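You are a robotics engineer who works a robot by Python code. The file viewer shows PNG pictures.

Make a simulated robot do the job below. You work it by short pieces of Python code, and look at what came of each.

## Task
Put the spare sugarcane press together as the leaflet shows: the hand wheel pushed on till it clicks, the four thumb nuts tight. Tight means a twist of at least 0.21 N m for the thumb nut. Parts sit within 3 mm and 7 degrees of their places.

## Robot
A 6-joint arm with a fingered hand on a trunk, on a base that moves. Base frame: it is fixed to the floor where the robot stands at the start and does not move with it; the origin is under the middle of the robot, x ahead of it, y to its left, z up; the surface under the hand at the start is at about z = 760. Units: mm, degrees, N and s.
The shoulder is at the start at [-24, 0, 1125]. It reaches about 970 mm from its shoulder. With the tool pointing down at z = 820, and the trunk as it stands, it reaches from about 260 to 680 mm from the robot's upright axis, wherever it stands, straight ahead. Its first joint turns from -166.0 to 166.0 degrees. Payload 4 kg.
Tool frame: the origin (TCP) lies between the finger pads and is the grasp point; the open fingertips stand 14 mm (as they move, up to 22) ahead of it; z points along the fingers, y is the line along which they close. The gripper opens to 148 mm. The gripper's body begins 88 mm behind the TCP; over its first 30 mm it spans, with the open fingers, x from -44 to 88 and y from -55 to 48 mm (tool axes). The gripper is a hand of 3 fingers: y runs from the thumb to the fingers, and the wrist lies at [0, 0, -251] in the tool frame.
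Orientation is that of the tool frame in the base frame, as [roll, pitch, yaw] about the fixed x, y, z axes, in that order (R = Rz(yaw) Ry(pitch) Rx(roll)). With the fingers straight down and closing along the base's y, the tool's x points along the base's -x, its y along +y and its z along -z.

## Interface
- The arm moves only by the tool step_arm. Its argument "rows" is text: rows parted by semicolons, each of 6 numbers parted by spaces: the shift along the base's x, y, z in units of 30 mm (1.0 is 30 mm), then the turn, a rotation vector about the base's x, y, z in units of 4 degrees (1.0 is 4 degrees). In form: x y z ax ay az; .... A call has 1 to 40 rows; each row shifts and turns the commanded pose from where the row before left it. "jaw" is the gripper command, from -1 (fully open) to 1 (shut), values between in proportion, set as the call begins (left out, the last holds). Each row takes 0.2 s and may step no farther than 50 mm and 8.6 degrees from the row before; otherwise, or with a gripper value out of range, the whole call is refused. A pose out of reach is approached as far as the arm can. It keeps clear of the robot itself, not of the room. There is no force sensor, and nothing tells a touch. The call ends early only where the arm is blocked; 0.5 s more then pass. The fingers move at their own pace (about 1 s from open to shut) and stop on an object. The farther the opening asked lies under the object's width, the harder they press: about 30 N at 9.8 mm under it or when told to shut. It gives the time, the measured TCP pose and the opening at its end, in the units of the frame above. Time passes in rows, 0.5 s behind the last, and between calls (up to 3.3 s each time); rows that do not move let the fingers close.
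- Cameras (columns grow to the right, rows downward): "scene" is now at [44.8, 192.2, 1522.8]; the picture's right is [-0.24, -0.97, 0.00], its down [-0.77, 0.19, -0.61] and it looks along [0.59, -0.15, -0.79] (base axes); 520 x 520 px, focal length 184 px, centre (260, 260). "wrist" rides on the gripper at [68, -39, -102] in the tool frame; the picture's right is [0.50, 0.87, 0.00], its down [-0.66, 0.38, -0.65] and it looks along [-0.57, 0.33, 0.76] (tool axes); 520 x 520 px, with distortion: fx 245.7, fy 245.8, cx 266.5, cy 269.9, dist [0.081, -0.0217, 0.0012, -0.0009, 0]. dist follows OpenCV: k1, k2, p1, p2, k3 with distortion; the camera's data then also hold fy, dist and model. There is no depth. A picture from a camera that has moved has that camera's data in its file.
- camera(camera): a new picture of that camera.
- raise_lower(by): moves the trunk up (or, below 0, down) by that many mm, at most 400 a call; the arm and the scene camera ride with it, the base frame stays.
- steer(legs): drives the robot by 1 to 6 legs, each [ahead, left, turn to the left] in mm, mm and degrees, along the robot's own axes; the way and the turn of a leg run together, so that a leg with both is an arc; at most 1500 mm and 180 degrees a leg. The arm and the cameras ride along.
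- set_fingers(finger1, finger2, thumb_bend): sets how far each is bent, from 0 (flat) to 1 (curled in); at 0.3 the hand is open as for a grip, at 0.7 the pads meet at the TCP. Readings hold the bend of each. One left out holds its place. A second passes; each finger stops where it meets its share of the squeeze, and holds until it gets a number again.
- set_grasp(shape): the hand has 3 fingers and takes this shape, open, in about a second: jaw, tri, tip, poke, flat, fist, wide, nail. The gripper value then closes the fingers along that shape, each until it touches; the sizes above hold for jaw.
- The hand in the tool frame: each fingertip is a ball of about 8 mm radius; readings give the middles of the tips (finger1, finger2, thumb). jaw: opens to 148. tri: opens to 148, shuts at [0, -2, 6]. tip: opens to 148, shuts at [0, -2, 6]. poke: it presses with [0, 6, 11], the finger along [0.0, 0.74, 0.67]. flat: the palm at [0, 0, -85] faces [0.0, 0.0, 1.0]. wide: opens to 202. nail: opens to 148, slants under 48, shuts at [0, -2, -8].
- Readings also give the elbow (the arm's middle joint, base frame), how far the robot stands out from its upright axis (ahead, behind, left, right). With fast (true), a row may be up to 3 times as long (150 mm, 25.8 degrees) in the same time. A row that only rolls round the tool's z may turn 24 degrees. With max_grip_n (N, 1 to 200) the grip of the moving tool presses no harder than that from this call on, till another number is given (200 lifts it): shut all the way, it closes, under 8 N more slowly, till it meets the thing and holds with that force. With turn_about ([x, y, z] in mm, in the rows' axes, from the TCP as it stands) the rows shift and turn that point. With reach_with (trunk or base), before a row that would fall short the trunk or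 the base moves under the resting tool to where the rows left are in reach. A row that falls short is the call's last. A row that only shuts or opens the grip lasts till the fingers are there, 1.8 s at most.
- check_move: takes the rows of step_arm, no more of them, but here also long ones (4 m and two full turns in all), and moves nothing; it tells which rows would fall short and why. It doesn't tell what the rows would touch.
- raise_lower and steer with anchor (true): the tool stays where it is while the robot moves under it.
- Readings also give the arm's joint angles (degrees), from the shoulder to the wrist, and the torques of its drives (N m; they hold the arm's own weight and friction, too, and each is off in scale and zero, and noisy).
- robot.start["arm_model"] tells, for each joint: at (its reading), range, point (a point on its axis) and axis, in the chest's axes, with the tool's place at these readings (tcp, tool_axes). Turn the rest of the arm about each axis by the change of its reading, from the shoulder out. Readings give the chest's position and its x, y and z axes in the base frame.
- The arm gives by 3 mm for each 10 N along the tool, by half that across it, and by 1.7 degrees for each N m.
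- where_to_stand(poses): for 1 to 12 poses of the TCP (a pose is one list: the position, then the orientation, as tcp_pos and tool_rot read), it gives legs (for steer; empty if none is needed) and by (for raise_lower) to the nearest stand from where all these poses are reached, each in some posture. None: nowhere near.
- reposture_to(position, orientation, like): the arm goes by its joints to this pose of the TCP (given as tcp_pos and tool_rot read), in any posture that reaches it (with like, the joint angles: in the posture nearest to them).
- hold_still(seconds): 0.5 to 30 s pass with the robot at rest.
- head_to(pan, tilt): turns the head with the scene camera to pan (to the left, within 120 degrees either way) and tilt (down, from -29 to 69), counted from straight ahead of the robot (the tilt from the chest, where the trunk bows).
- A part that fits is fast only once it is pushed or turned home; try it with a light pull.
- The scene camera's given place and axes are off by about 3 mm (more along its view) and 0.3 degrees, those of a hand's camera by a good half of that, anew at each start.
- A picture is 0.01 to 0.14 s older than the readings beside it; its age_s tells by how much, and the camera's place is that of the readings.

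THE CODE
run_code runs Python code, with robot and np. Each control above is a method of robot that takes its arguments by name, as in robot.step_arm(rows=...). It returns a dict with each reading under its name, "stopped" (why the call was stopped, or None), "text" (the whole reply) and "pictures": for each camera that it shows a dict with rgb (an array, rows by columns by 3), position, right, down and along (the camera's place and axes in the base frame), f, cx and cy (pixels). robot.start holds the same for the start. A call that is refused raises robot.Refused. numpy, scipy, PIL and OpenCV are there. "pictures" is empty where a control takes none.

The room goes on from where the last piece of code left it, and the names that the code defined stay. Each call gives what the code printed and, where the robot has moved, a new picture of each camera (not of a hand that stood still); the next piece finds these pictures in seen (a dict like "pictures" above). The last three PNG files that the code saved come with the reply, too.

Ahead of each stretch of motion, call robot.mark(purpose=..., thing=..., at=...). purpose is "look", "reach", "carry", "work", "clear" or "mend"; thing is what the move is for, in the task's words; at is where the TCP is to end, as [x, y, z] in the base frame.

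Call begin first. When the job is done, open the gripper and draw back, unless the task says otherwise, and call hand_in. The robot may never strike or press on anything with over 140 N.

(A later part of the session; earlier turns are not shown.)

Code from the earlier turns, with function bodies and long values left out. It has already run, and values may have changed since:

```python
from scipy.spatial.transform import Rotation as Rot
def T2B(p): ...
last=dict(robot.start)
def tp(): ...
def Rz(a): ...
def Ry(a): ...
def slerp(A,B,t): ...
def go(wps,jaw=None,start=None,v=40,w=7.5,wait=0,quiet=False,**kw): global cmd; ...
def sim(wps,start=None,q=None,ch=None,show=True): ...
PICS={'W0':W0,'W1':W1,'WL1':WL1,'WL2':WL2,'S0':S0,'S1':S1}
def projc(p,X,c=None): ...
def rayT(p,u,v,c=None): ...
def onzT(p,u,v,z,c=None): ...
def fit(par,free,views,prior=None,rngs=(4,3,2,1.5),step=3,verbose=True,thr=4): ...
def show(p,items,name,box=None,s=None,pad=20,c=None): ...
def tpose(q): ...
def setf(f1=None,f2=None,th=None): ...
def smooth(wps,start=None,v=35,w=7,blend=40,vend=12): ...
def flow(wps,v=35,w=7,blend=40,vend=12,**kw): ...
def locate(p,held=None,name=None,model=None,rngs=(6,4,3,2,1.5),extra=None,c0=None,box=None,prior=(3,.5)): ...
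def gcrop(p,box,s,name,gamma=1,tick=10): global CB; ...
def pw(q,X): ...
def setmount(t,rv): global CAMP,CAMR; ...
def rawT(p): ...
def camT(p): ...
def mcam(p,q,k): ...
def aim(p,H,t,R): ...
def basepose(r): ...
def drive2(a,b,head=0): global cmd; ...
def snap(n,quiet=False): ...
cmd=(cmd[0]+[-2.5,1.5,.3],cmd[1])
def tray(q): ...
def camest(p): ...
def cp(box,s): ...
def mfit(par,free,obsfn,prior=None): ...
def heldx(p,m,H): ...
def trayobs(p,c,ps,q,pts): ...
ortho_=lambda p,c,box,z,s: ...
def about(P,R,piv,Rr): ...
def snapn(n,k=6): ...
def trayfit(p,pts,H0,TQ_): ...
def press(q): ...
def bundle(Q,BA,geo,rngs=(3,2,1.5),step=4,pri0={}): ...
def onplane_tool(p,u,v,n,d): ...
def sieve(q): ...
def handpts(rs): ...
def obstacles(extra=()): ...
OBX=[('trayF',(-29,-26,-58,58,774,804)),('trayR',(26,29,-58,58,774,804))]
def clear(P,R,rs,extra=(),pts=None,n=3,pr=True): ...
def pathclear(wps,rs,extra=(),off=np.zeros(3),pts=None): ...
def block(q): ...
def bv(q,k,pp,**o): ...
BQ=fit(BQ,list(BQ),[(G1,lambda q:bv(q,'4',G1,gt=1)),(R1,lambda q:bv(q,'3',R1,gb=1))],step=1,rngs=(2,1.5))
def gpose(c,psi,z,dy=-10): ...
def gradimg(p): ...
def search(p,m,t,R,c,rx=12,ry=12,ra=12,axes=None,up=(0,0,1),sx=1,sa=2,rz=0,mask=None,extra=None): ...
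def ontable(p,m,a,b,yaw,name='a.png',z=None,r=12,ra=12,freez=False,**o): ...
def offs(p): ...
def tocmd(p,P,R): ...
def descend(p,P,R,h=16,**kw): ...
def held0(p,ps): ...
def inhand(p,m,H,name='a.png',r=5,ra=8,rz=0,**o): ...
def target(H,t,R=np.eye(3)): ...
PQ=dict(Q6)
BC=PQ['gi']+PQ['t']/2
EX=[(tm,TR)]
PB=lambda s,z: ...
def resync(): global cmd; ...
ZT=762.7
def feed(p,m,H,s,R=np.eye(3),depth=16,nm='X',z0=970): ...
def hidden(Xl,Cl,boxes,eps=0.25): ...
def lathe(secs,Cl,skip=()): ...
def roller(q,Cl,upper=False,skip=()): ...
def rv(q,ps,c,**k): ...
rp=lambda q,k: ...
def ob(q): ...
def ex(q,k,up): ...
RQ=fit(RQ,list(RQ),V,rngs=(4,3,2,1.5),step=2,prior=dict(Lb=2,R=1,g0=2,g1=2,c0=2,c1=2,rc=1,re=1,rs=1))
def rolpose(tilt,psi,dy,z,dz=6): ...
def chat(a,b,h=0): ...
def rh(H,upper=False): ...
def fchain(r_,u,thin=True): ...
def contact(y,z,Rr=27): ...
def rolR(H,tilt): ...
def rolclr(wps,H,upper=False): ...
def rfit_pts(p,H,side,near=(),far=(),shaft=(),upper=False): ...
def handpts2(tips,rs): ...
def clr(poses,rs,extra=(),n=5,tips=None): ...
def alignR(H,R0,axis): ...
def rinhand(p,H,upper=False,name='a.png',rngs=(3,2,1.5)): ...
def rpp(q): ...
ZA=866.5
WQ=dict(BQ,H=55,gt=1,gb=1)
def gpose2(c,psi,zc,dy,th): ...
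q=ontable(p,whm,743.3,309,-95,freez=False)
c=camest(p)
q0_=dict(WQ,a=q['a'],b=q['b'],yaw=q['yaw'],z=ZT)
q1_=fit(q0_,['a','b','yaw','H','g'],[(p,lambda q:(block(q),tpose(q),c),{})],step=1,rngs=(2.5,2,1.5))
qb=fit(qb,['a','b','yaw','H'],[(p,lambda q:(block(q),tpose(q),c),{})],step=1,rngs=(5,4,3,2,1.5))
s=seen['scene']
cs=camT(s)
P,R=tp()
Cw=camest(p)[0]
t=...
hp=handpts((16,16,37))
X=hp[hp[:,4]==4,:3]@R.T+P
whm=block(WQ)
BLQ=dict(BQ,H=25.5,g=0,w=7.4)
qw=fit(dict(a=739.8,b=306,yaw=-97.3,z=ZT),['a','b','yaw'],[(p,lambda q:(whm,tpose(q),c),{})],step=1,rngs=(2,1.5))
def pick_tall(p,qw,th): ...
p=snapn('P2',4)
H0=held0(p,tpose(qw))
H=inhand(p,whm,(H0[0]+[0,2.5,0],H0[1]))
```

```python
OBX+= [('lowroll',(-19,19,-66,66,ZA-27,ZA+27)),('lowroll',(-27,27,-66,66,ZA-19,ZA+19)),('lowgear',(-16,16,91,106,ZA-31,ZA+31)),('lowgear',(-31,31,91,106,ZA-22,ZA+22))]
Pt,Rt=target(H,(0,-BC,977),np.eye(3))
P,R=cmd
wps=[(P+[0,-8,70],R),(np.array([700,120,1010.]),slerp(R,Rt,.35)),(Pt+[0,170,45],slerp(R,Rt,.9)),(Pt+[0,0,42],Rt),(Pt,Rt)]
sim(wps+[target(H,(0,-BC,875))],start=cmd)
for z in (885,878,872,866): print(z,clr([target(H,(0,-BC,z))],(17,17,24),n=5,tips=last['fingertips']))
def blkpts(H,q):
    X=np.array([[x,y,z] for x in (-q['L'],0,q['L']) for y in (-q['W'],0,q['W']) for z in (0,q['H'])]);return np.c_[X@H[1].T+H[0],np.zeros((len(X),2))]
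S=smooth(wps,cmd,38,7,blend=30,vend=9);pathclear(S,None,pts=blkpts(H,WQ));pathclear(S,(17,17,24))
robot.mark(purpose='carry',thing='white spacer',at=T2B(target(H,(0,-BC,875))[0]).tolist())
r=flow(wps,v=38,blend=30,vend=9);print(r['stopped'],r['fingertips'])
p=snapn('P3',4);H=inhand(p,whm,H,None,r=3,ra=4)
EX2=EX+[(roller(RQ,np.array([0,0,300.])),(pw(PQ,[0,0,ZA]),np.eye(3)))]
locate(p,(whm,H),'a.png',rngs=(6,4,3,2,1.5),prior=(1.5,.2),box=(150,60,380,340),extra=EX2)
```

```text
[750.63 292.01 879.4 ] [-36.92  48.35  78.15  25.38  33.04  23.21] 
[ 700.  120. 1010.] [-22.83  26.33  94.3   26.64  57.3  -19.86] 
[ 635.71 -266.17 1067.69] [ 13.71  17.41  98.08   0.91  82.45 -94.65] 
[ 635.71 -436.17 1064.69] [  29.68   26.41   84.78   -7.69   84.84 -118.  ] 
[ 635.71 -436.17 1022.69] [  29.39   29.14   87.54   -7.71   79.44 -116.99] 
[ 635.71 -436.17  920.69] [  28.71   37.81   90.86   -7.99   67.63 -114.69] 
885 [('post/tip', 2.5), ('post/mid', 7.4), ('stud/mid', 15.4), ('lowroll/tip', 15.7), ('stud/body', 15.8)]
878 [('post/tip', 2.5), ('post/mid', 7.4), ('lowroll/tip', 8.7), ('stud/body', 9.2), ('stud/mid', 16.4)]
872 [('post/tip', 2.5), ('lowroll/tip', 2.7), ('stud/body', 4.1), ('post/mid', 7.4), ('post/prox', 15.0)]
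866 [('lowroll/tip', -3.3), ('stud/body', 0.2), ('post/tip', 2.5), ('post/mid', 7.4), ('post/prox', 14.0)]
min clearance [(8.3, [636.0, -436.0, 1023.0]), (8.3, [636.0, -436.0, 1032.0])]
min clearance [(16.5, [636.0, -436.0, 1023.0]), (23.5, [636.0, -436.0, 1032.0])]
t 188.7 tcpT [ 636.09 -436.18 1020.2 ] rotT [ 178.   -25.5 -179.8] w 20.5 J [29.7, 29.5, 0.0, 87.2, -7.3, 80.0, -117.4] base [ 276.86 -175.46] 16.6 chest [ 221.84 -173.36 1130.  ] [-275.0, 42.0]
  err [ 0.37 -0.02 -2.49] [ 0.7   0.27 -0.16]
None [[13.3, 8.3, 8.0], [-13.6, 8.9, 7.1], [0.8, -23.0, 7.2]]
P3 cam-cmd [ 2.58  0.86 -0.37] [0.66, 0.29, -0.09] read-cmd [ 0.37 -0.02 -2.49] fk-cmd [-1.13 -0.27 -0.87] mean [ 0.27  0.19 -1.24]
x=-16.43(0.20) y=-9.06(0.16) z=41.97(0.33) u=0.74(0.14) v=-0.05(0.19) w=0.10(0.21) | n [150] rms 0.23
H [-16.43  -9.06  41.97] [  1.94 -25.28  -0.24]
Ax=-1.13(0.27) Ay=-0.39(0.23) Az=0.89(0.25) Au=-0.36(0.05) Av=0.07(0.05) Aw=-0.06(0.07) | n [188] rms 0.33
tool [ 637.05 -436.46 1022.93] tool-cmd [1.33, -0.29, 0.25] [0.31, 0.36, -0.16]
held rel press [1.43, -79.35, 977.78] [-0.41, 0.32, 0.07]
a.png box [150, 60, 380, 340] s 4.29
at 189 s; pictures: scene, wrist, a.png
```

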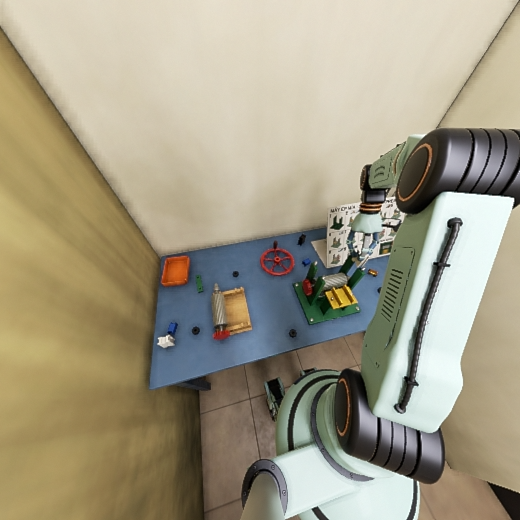

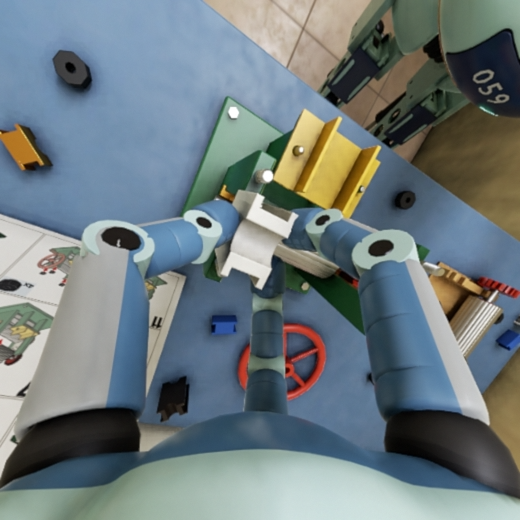

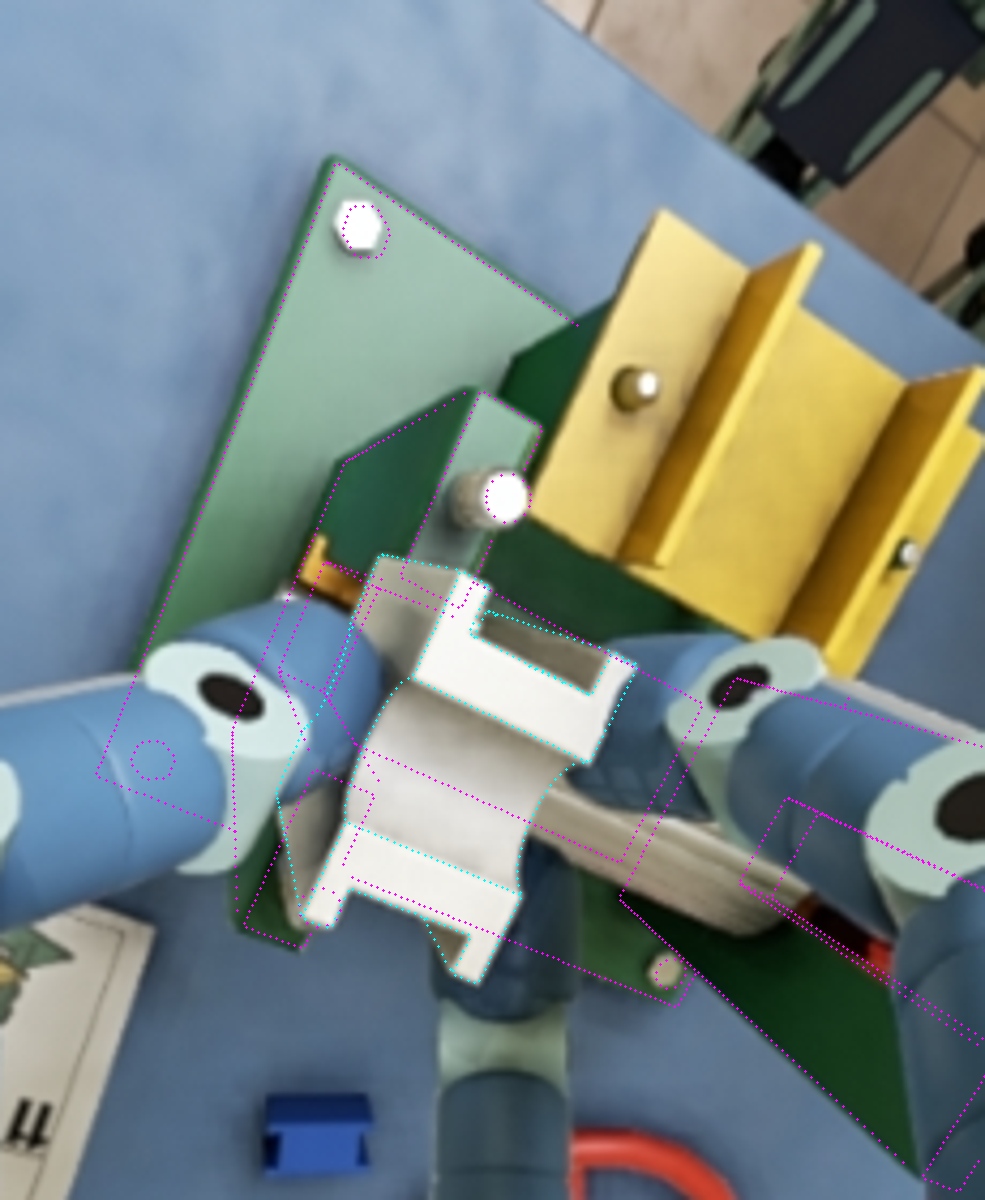

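```python
locate(p,(whm,H),None,rngs=(3,2,1.5),prior=(3,.5),extra=EX2,c0=p['cloc'])
def feed2(p,m,H,s,R=np.eye(3),depth=18,nm='X',z0=970,box=(150,60,380,340)):
    Pg,Rg=aim(p,H,(0,s*BC,z0),R);print('corr',Pg-cmd[0],Rot.from_matrix(Rg@cmd[1].T).as_rotvec(degrees=True))
    r=go([(Pg+[0,0,1.5],Rg,6),(Pg-[0,0,depth],Rg,4)],start=cmd)
    p=snapn(nm,3);print(r['fingertips'])
    H=inhand(p,m,H,None,r=2,ra=2,rz=3)
    locate(p,(m,H),'a.png',rngs=(4,3,2,1.5),prior=(1.5,.25),box=box,extra=EX2)
    return p,H
p,H=feed2(p,whm,H,-1,nm='P4')
```

```text
Ax=-0.11(0.29) Ay=0.17(0.24) Az=-0.06(0.26) Au=-0.03(0.05) Av=-0.01(0.06) Aw=-0.01(0.08) | n [186] rms 0.31
tool [ 636.97 -436.37 1022.85] tool-cmd [1.26, -0.2, 0.16] [0.27, 0.35, -0.17]
held rel press [1.37, -79.28, 977.7] [-0.44, 0.31, 0.06]
corr [-1.6  -0.19 -7.62] [ 0.44 -0.3  -0.06]
t 190.5 tcpT [ 633.56 -436.26  996.5 ] rotT [ 177.7  -25.3 -179.8] w 20.5 J [29.7, 31.3, 0.0, 88.6, -7.0, 76.8, -117.2] base [ 276.86 -175.46] 16.6 chest [ 221.69 -173.52 1130.  ] [-275.0, 42.0]
  err [-0.56  0.1  -0.57] [ 0.53  0.37 -0.22]
P4 cam-cmd [ 2.54  0.49 -0.77] [0.52, 0.4, -0.15] read-cmd [-0.56  0.1  -0.57] fk-cmd [-0.25  0.05 -0.59] mean [ 0.24  0.21 -0.64]
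[[12.9, 9.9, 7.2], [-14.2, 10.1, 6.3], [0.8, -23.0, 7.2]]
x=-16.81(0.22) y=-10.04(0.17) z=41.55(0.32) u=1.13(0.16) v=-0.40(0.22) w=0.82(0.22) | n [159] rms 0.25
H [-16.81 -10.04  41.55] [  3.23 -25.66   0.33]
Ax=-0.71(0.22) Ay=-0.86(0.19) Az=1.88(0.19) Au=-0.25(0.04) Av=0.08(0.05) Aw=0.04(0.06) | n [235] rms 0.35
tool [ 635.76 -437.25  997.97] tool-cmd [1.64, -0.89, 0.91] [0.27, 0.48, -0.11]
held rel press [0.8, -80.81, 952.93] [-1.38, -0.24, -0.21]
a.png box [150, 60, 380, 340] s 4.29
at 190 s; pictures: scene, wrist, a.png
```

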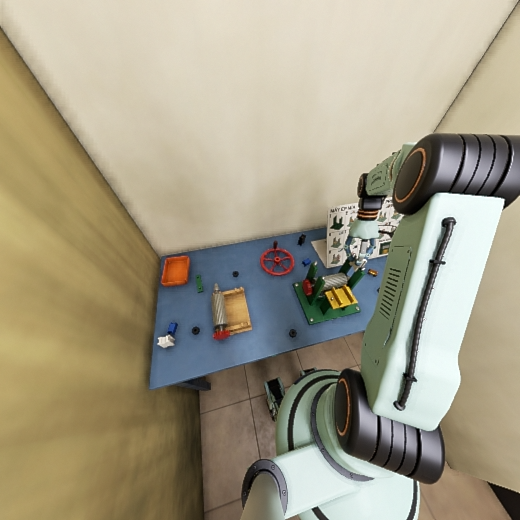

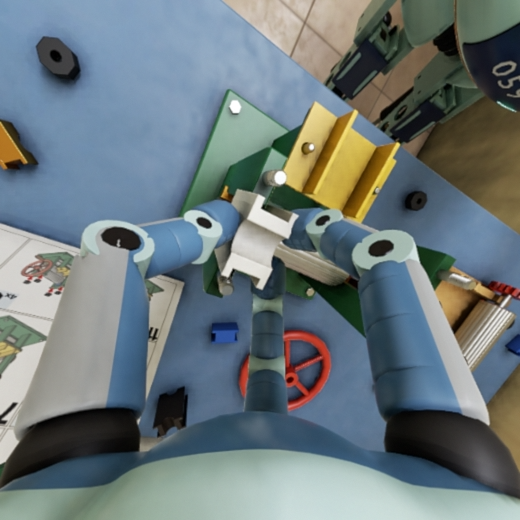

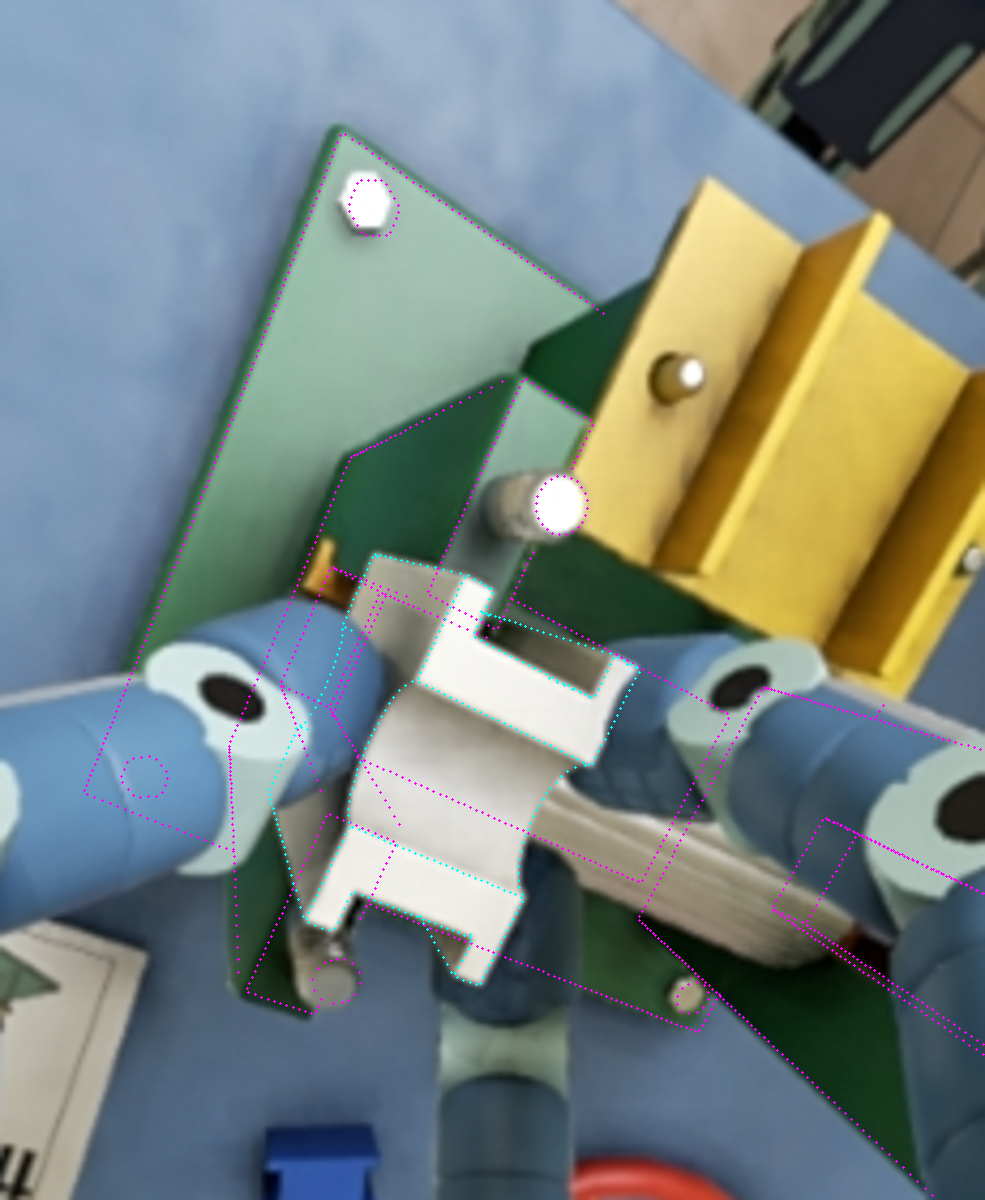

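```python
P,R=cmd
r=go([(P+[0,-.8,-12],R,6),(P+[0,-1,-68],R,12),(P+[0,-1,-81],R,5)],start=cmd);print(r['stopped'],r['fingertips'])
p=snapn('P5',3);H5=inhand(p,whm,H,None,r=2,ra=2,rz=4)
robot.mark(purpose='clear',thing='white spacer',at=T2B(cmd[0]+[0,0,125]).tolist())
setf(.63,.63,.55)
p=snapn('P6',3);H6=inhand(p,whm,(H5[0]+Ry(-25)@[0,0,6],H5[1]),None,r=2,ra=2,rz=6)
locate(p,(whm,H6),'a.png',rngs=(4,3,2,1.5),prior=(1.5,.25),box=(100,20,420,380),extra=EX2)
```

```text
t 193.2 tcpT [ 634.38 -437.34  914.6 ] rotT [ 177.6  -25.4 -179.7] w 20.4 J [29.3, 38.6, 0.0, 90.5, -7.1, 67.9, -115.8] base [ 276.86 -175.46] 16.6 chest [ 221.72 -173.43 1130.  ] [-275.0, 42.0]
  err [ 0.27  0.01 -1.47] [ 0.62  0.47 -0.16]
None [[12.9, 9.9, 7.2], [-13.1, 9.9, 7.0], [0.8, -23.0, 7.2]]
P5 cam-cmd [ 2.06  0.58 -0.53] [0.73, 0.45, -0.18] read-cmd [ 0.27  0.01 -1.47] fk-cmd [-0.84  0.47 -0.4 ] mean [ 0.16  0.35 -0.8 ]
x=-16.33(0.29) y=-9.55(0.15) z=42.36(0.38) u=-0.52(0.14) v=0.41(0.31) w=-0.56(0.23) | n [146] rms 0.27
H [-16.33  -9.55  42.36] [  2.59 -25.27  -0.12]
bend [0.63, 0.63, 0.55] r,z [[21.8, 6.5], [21.2, 5.9], [36.3, 5.7]] w 35.4
P6 cam-cmd [ 2.13  0.65 -0.43] [0.72, 0.43, -0.18] read-cmd [ 0.39  0.08 -1.37] fk-cmd [-0.47  0.43  0.41] mean [ 0.35  0.39 -0.46]
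x=-16.78(0.24) y=-10.35(0.08) z=42.84(0.31) u=-0.26(0.11) v=-0.56(0.19) w=0.09(0.14) | n [240] rms 0.26
H [-16.78 -10.35  42.84] [  2.36 -25.83   0.04]
Ax=-0.36(0.07) Ay=-0.56(0.08) Az=-0.32(0.07) Au=0.21(0.03) Av=0.08(0.03) Aw=0.02(0.02) | n [407] rms 0.29
tool [ 635.7  -436.81  915.45] tool-cmd [1.59, 0.54, -0.62] [0.93, 0.52, -0.17]
held rel press [0.13, -80.11, 869.15] [0.19, -0.37, -0.19]
a.png box [100, 20, 420, 380] s 3.33
at 194 s; pictures: scene, wrist, a.png
```

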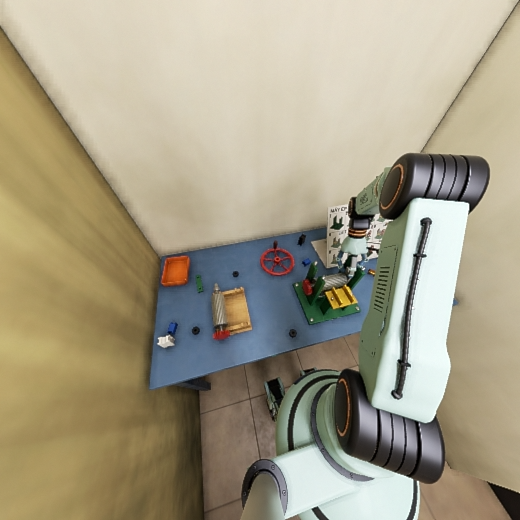

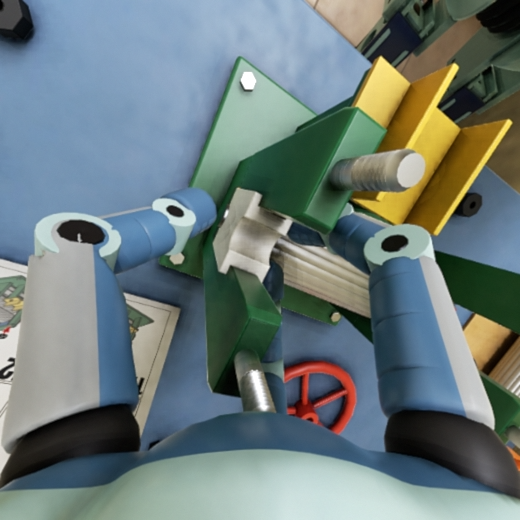

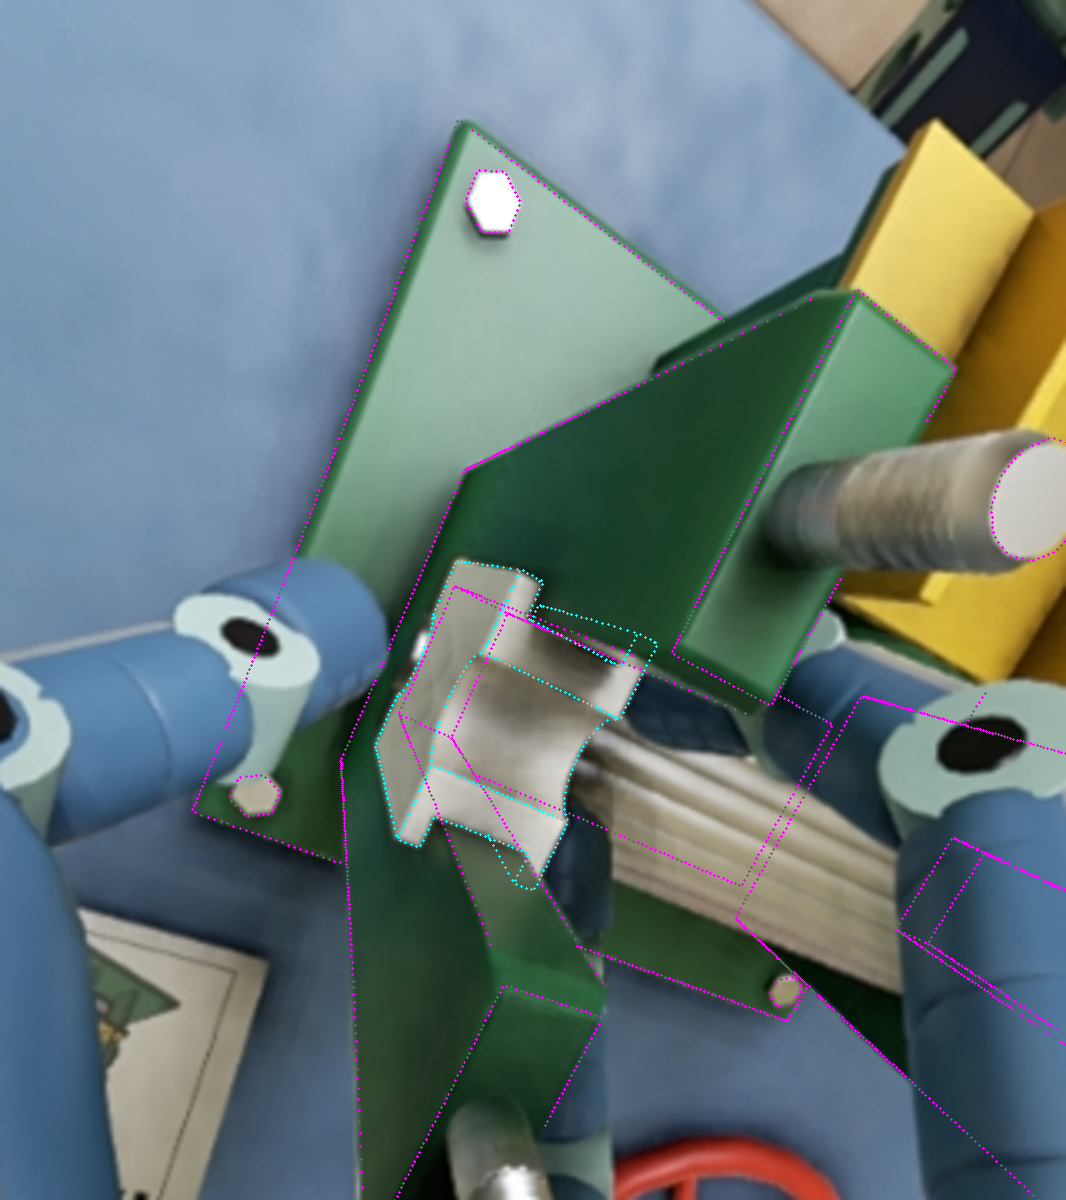

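```python
WQ.update(H=59);whm=block(WQ)
P,R=cmd
Pg,Rg=gpose2([577,307],-89,ZT+43,-14,25)
wps=[(P+[0,0,112],R),(P+[0,130,135],slerp(R,Rg,.12)),(np.array([610,60,985.]),slerp(R,Rg,.72)),(Pg+[-3,-60,80],Rg),(Pg+[0,-4,48],Rg)]
sim(wps+[(Pg,Rg)],start=cmd)
S=smooth(wps,cmd,40,7,blend=25)
hp=handpts((22,22,37));print('max b',max((hp[:,:3]@R_.T+P_)[:,1].max()+11 for P_,R_,_ in S+[(Pg,Rg,0)]));print(clr(S[1:],(22,22,37)))
r=go(S[:5],start=cmd,w=8.5) if False else None
robot.mark(purpose='reach',thing='white spacer',at=T2B(Pg).tolist())
r=flow(wps,v=40,blend=25);print(r['stopped'])
setf(.66,.66,.545)
p=snapn('P7',5)
qw=ontable(p,whm,577,307,-89,freez=False)
```

```text
[ 634.12 -437.36 1028.07] [  29.87   28.61   87.45   -7.3    79.92 -117.74] 
[ 634.12 -307.36 1051.07] [ 18.84  19.95  97.22   0.19  80.66 -98.71] 
[610.  60. 985.] [-19.63  15.5  118.44  32.09  46.26 -30.55] 
[588.04 244.71 891.14] [-43.13  31.81 113.19  47.48  18.41  -3.13] 
[591.04 300.71 859.14] [-47.24  39.96 103.99  43.35  17.44   4.73] 
[591.04 304.71 811.14] [-47.03  46.2  102.01  54.62  14.72  -7.18] 
max b 341.725232066665
[('post/tip', 2.6), ('stud/tip', 7.2), ('post/mid', 7.4), ('stud/mid', 10.0), ('post/prox', 17.3)]
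t 200.0 tcpT [591.26 301.09 857.8 ] rotT [179.6 -25.5  90.6] w 34.4 J [-47.4, 39.9, 0.0, 104.6, 45.6, 16.4, 2.8] base [ 276.86 -175.46] 16.6 chest [ 221.72 -173.43 1130.  ] [-275.0, 42.0]
  err [ 0.22  0.39 -1.34] [ 0.51 -0.35 -0.57]
None
bend [0.66, 0.66, 0.54] r,z [[15.1, 5.6], [16.1, 5.9], [37.4, 6.2]] w 31.9
P7 cam-cmd [ 1.28  0.89 -0.32] [0.46, -0.34, -0.2] read-cmd [ 0.29  0.26 -1.24] fk-cmd [-0.69  0.69 -0.75] mean [-0.04  0.61 -0.77]
a=576.82(0.05) b=306.47(0.05) yaw=-89.42(0.20) | n [317] rms 0.27
a.png box [195, 169, 276, 265] s 8
at 201 s; pictures: scene, wrist, a.png
```

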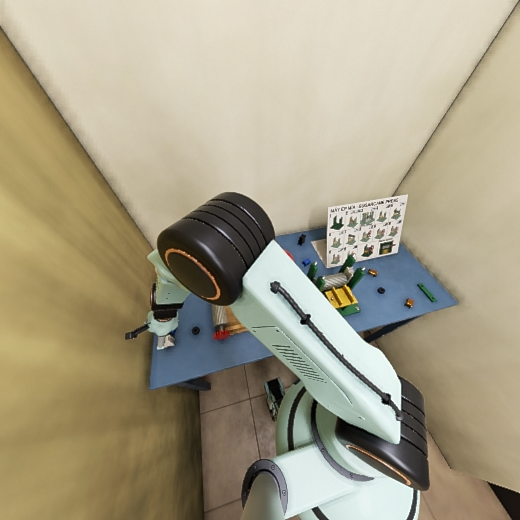

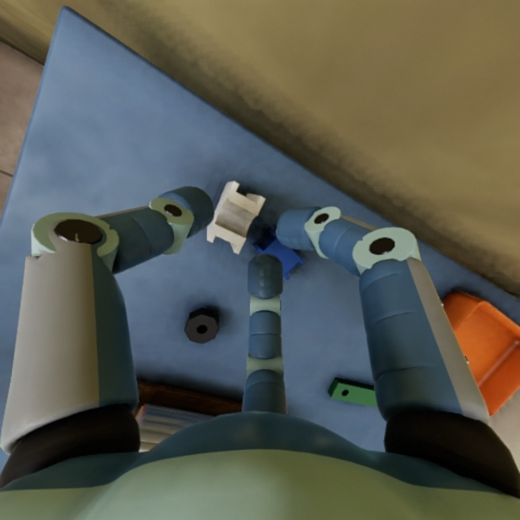

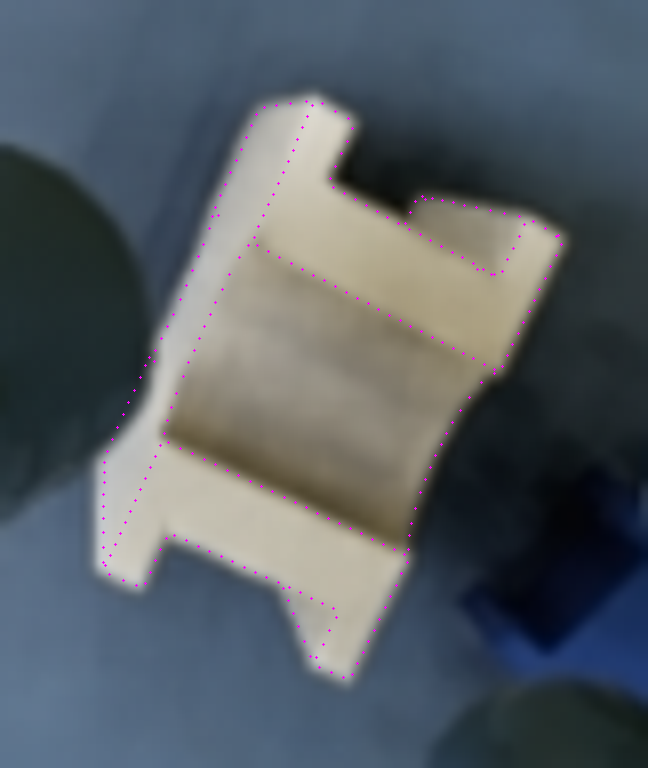

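```python
def pick_tall(p,qw,th,zc=ZT+43):
    Pg,Rg=tocmd(p,*gpose2([qw['a'],qw['b']],qw['yaw'],zc,-14,th));Pg2,_=tocmd(p,*gpose2([qw['a'],qw['b']],qw['yaw'],zc,-10.8,th))
    r=go([(Pg+[0,0,28],Rg,18),(Pg+[0,0,3],Rg,12),(Pg2,Rg,3)],start=cmd);print(r['stopped'],r['fingertips'])
    r=setf(None,None,.635);print(r['fingertips'])
pick_tall(p,qw,25)
p=snapn('P8',4)
H0=held0(p,tpose(qw));print(H0[0])
H=inhand(p,whm,(H0[0]+[0,2.5,0],H0[1]));print(Rot.from_matrix(H0[1].T@H[1]).as_rotvec(degrees=True))
RL=Rz(180)
Pt,Rt=target(H,(0,BC,977),RL)
P,R=cmd
wps=[(P+[0,-8,70],R),(np.array([610,110,1000.]),slerp(R,Rt,.4)),(Pt+[0,110,45],slerp(R,Rt,.9)),(Pt+[0,0,42],Rt),(Pt,Rt)]
sim(wps+[target(H,(0,BC,872),RL)],start=cmd)
for z in (885,878,872,868): print(z,clr([target(H,(0,BC,z),RL)],(17,17,24),n=5,tips=last['fingertips']),clr([target(H,(0,BC,z),RL)],(21,21,36),n=2))
S=smooth(wps,cmd,38,7,blend=30,vend=9);pathclear(S,None,pts=blkpts(H,WQ));pathclear(S,(17,17,24))
```

```text
t 202.5 tcpT [588.4  304.77 813.  ] rotT [179.6 -25.5  90.7] w 31.9 J [-47.3, 45.8, 0.0, 103.2, 58.9, 13.7, -11.0] base [ 276.86 -175.46] 16.6 chest [ 221.74 -173.33 1130.  ] [-275.0, 42.0]
  err [0.71 1.34 1.09] [ 0.82 -0.59 -0.19]
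None [[13.1, 7.6, 5.6], [-12.4, 7.8, 6.3], [0.1, -37.4, 6.2]]
bend [0.65, 0.65, 0.63] r,z [[16.6, 6.6], [16.2, 7.2], [24.0, 7.3]] w 21.6
[[13.0, 10.3, 6.6], [-13.2, 9.4, 7.2], [-0.4, -24.0, 7.3]]
P8 cam-cmd [0.74 0.68 0.49] [0.73, -0.54, -0.06] read-cmd [0.81 1.31 1.49] fk-cmd [0.53 0.62 0.78] mean [0.36 0.87 0.92]
[-19.24 -11.32  46.32]
x=-18.64(0.18) y=-8.28(0.16) z=45.84(0.32) u=0.33(0.15) v=0.17(0.15) w=0.14(0.24) | n [174] rms 0.23
a.png box [194, 169, 314, 306] s 8
H [-18.64  -8.28  45.84] [  0.47 -25.02   0.19]
[-0.36  0.17  0.02]
[587.68 295.43 881.91] [-47.44  36.71 105.34  38.48  18.94  10.27] 
[ 610.  110. 1000.] [-35.52   6.7  130.42  16.11  13.95  54.78] 
[ 629.91 -183.76 1071.5 ] [  5.46 -14.42 138.96  15.72  24.38  62.3 ] 
[ 629.91 -293.76 1068.5 ] [ 25.23 -10.11 135.86  29.47  27.15  41.22] 
[ 629.91 -293.76 1026.5 ] [ 24.75  -5.01 139.22  40.19  19.96  29.89] 
[ 629.91 -293.76  921.5 ] [ 23.61  12.1  143.68 116.97  13.66 -48.29] 
885 [('post/tip', 2.5), ('post/mid', 7.3), ('stud/mid', 15.0), ('stud/tip', 15.7), ('post/prox', 16.8)] [('post/tip', 3.0), ('post/mid', 8.2)]
878 [('post/tip', 2.5), ('post/mid', 7.3), ('lowroll/tip', 11.9), ('stud/body', 12.6), ('lowgear/tip', 13.5)] [('post/tip', 3.0), ('post/mid', 8.2)]
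872 [('post/tip', 2.5), ('lowroll/tip', 5.9), ('stud/body', 7.1), ('post/mid', 7.3), ('lowgear/tip', 7.5)] [('post/tip', 3.0), ('lowroll/tip', 4.9)]
868 [('lowroll/tip', 1.9), ('post/tip', 2.5), ('lowgear/tip', 3.5), ('stud/body', 3.6), ('post/mid', 7.3)] [('lowroll/tip', 0.9), ('post/tip', 3.0)]
min clearance [(8.3, [630.0, -294.0, 1026.0]), (8.3, [630.0, -294.0, 1035.0])]
min clearance [(19.7, [630.0, -294.0, 1026.0]), (27.0, [630.0, -294.0, 1035.0])]
at 204 s; pictures: scene, wrist, a.png
```

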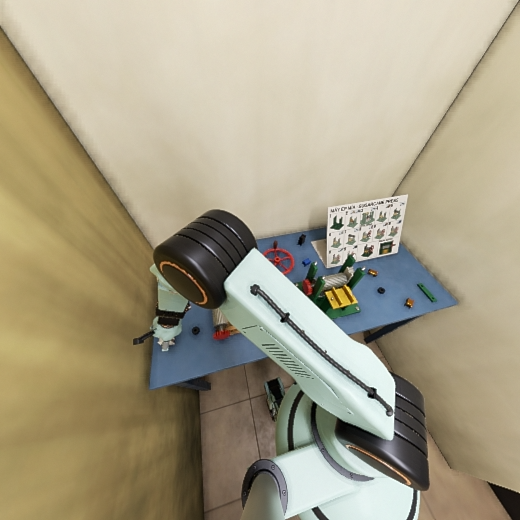

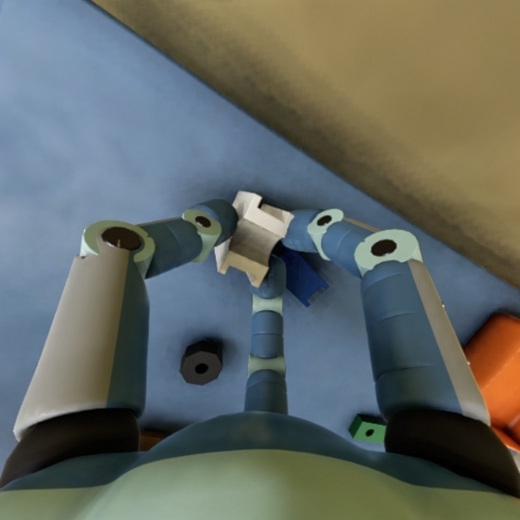

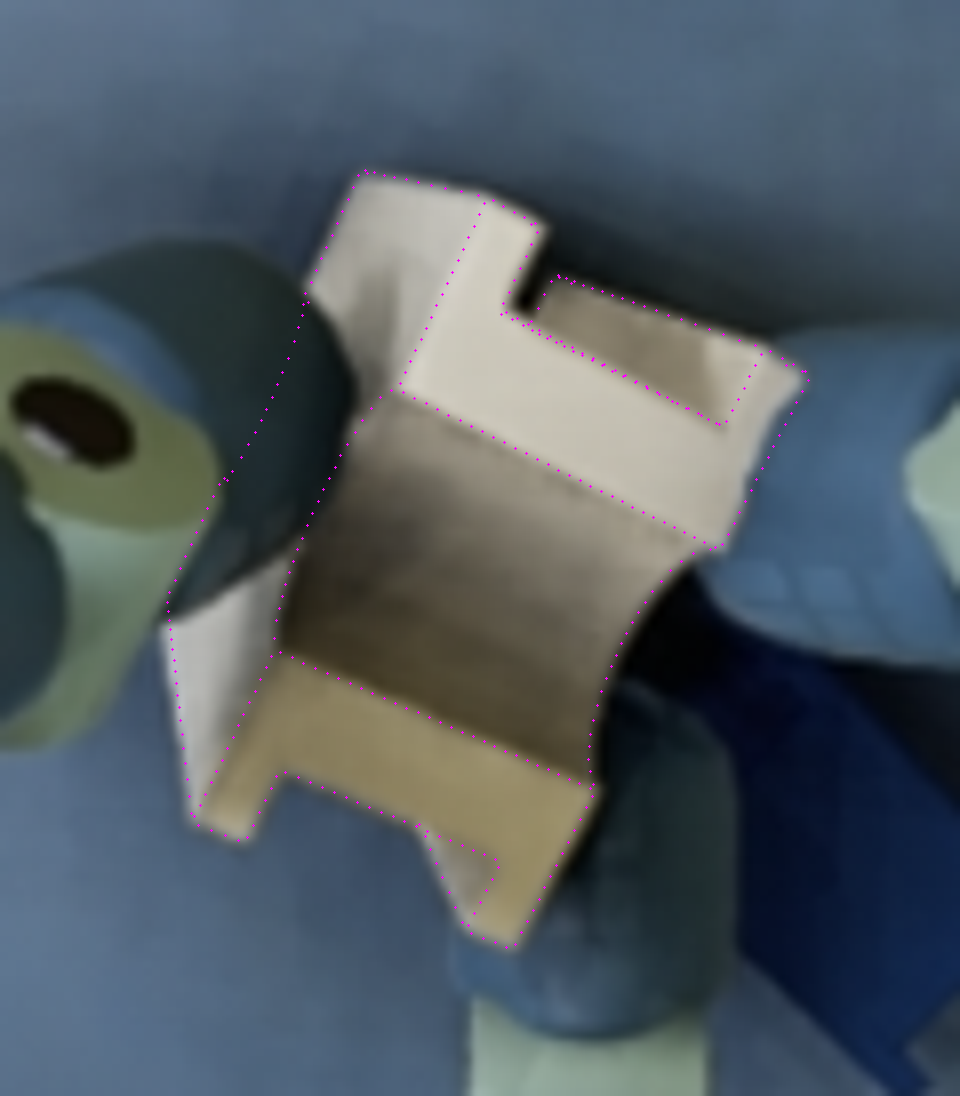

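```python
RL=np.eye(3)
Pt,Rt=target(H,(0,BC,977),RL)
wps=[(P+[0,-8,70],R),(np.array([620,130,1000.]),slerp(R,Rt,.35)),(Pt+[0,130,45],slerp(R,Rt,.9)),(Pt+[0,0,42],Rt),(Pt,Rt)]
sim(wps+[target(H,(0,BC,872),RL)],start=cmd)
for z in (878,872,868): print(z,clr([target(H,(0,BC,z),RL)],(17,17,24),n=4,tips=last['fingertips']),clr([target(H,(0,BC,z),RL)],(21,21,36),n=2))
S=smooth(wps,cmd,38,7,blend=30,vend=9);pathclear(S,None,pts=blkpts(H,WQ));pathclear(S,(17,17,24))
robot.mark(purpose='carry',thing='white spacer',at=T2B(target(H,(0,BC,872))[0]).tolist())
r=flow(wps,v=38,blend=30,vend=9);print(r['stopped'],r['fingertips'])
p=snapn('P9',4);H=inhand(p,whm,H,None,r=3,ra=4)
locate(p,(whm,H),'a.png',rngs=(6,4,3,2,1.5),prior=(1.5,.25),box=(60,20,380,340),extra=EX2)
```

```text
[587.68 295.43 881.91] [-47.44  36.71 105.34  38.48  18.94  10.27] 
[ 620.  130. 1000.] [-27.98  20.08 107.8   27.88  50.97 -23.21] 
[ 634.9  -148.06 1071.5 ] [ -1.2   14.95 100.88   4.43  81.26 -81.85] 
[ 634.9  -278.06 1068.5 ] [  12.68   17.08   98.32   -3.47   81.72 -102.08] 
[ 634.9  -278.06 1026.5 ] [  12.54   20.22  101.06   -3.5    75.86 -101.58] 
[ 634.9  -278.06  921.5 ] [  12.19   30.34  104.51   -3.71   62.33 -100.37] 
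878 [('post/tip', 2.4), ('post/mid', 7.3), ('lowgear/tip', 7.9), ('stud/body', 12.7)] [('post/tip', 3.0), ('lowgear/tip', 7.0)]
872 [('lowgear/tip', 1.9), ('post/tip', 2.4), ('stud/body', 7.1), ('post/mid', 7.3)] [('lowgear/tip', 1.1), ('post/tip', 3.0)]
868 [('lowgear/tip', -2.1), ('post/tip', 2.4), ('stud/body', 3.7), ('post/mid', 7.3)] [('lowgear/tip', -2.9), ('post/tip', 3.0)]
min clearance [(8.3, [635.0, -278.0, 1026.0]), (8.3, [635.0, -278.0, 1035.0])]
min clearance [(19.6, [635.0, -278.0, 1026.0]), (26.9, [635.0, -278.0, 1035.0])]
t 209.0 tcpT [ 633.93 -277.37 1025.8 ] rotT [179.  -25.7 179.8] w 20.3 J [12.7, 20.5, 0.0, 100.7, -3.1, 76.7, -101.6] base [ 276.86 -175.46] 16.6 chest [ 221.84 -173.36 1130.  ] [-275.0, 42.0]
  err [-0.97  0.69 -0.7 ] [ 0.41  0.68 -0.63]
None [[13.0, 10.3, 6.6], [-13.2, 9.4, 7.2], [-0.5, -23.3, 7.1]]
P9 cam-cmd [ 2.3   0.65 -0.22] [0.34, 0.71, -0.38] read-cmd [-0.97  0.69 -0.7 ] fk-cmd [-1.1   0.85  0.73] mean [-0.26  0.73 -0.06]
x=-19.34(0.20) y=-8.16(0.17) z=47.05(0.34) u=0.47(0.16) v=-0.04(0.19) w=0.13(0.23) | n [164] rms 0.25
H [-19.34  -8.16  47.05] [  0.96 -25.06   0.22]
Ax=-1.57(0.23) Ay=-0.41(0.31) Az=0.60(0.41) Au=0.04(0.06) Av=0.05(0.04) Aw=0.00(0.05) | n [301] rms 0.28
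tool [ 635.53 -277.73 1026.89] tool-cmd [0.63, 0.33, 0.4] [0.38, 0.76, -0.38]
held rel press [0.02, 79.95, 976.0] [-0.1, 0.72, -0.3]
a.png box [60, 20, 380, 340] s 3.75
at 209 s; pictures: scene, wrist, a.png
```

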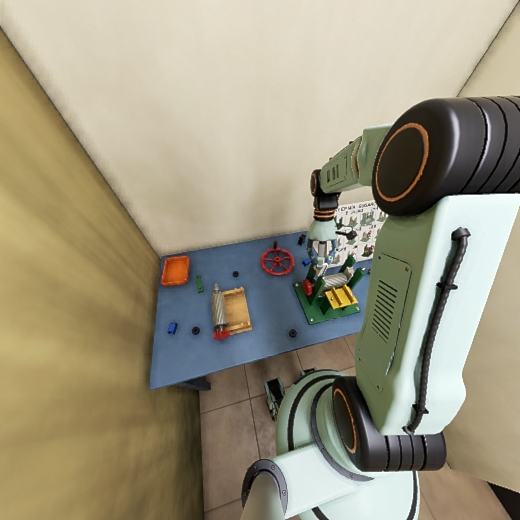

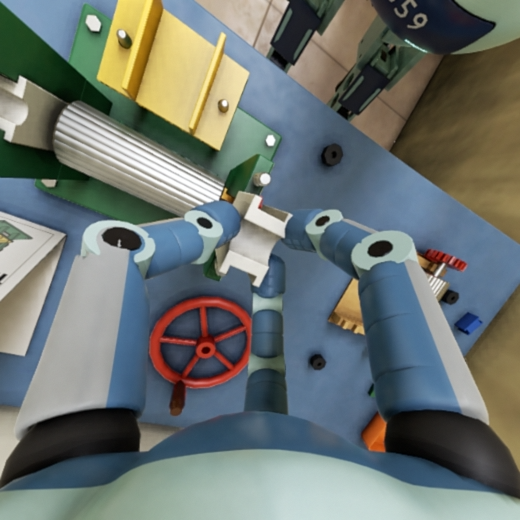

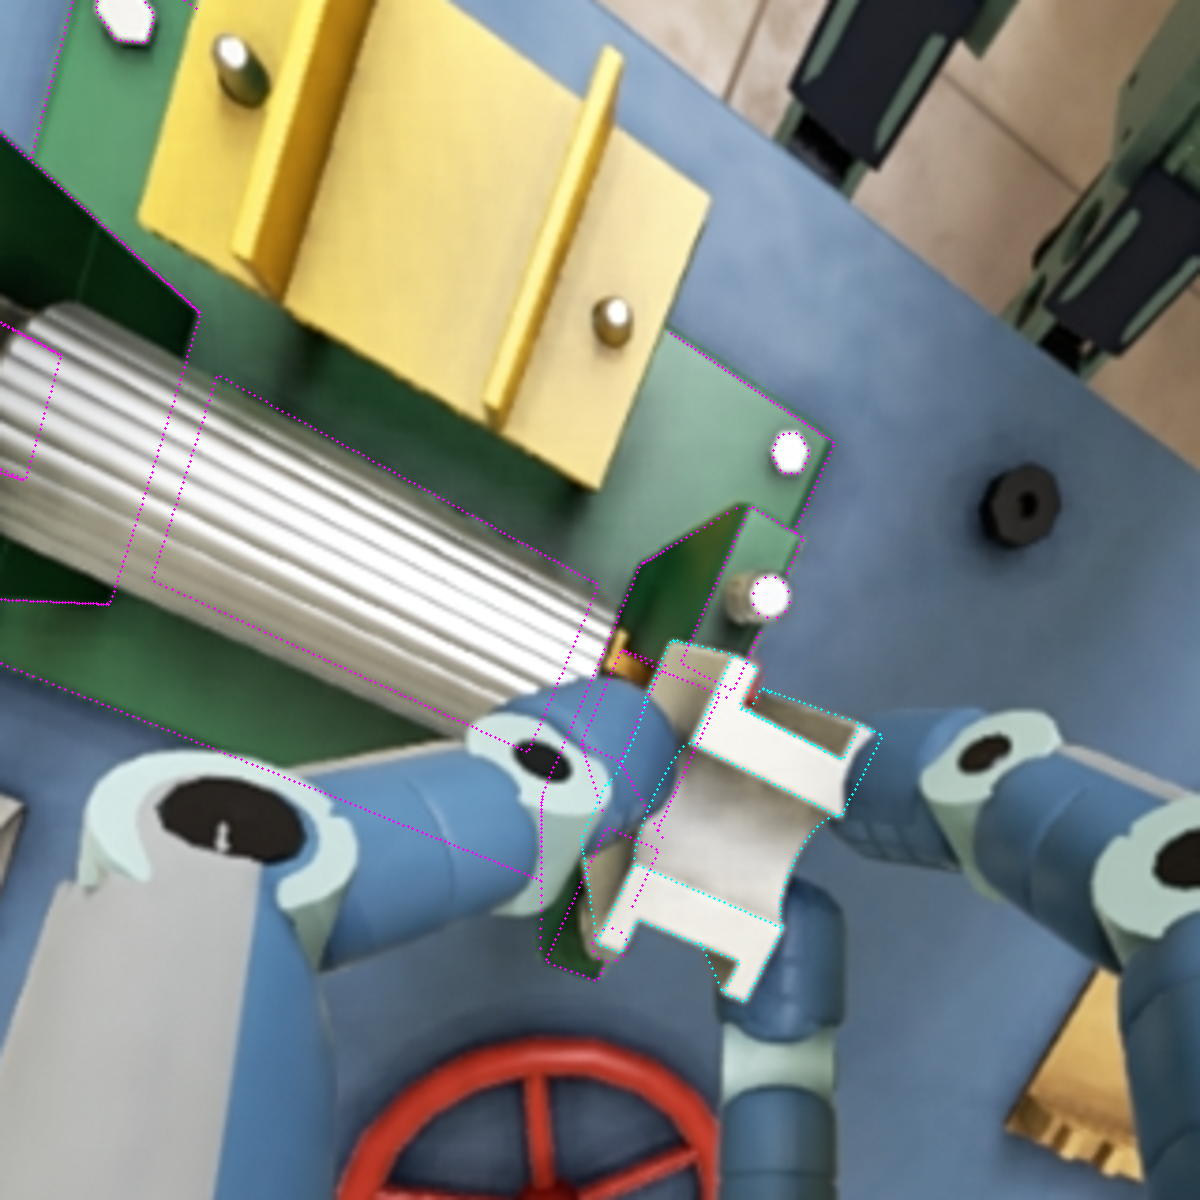

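```python
p,H=feed2(p,whm,H,1,nm='P10',box=(60,20,380,340))
```

```text
corr [-0.7  -0.9  -5.95] [ 0.1  -0.72  0.3 ]
t 210.5 tcpT [ 633.38 -278.87 1000.7 ] rotT [ 178.8  -24.6 -179.6] w 20.3 J [12.9, 22.1, 0.0, 102.6, -3.0, 72.3, -102.0] base [ 276.86 -175.46] 16.6 chest [ 221.72 -173.43 1130.  ] [-275.0, 42.0]
  err [-0.82  0.09 -1.84] [ 0.5   0.3  -0.41]
P10 cam-cmd [ 1.56 -0.03 -1.11] [0.47, 0.48, -0.17] read-cmd [-0.82  0.09 -1.84] fk-cmd [-0.57  0.19 -0.52] mean [-0.28  0.08 -1.16]
[[13.0, 10.3, 6.6], [-13.2, 9.4, 7.2], [-0.5, -23.3, 7.1]]
x=-18.23(0.18) y=-8.85(0.17) z=47.89(0.35) u=0.33(0.20) v=1.70(0.17) w=1.02(0.31) | n [187] rms 0.32
H [-18.23  -8.85  47.89] [  1.51 -23.34   1.14]
Ax=-0.17(0.19) Ay=0.54(0.23) Az=1.28(0.27) Au=-0.06(0.05) Av=-0.03(0.04) Aw=-0.03(0.04) | n [297] rms 0.28
tool [ 635.68 -278.59 1002.68] tool-cmd [1.48, 0.37, 0.13] [0.4, 0.45, -0.2]
held rel press [-0.2, 78.48, 951.41] [-0.71, 1.4, -0.59]
a.png box [60, 20, 380, 340] s 3.75
at 211 s; pictures: scene, wrist, a.png
```

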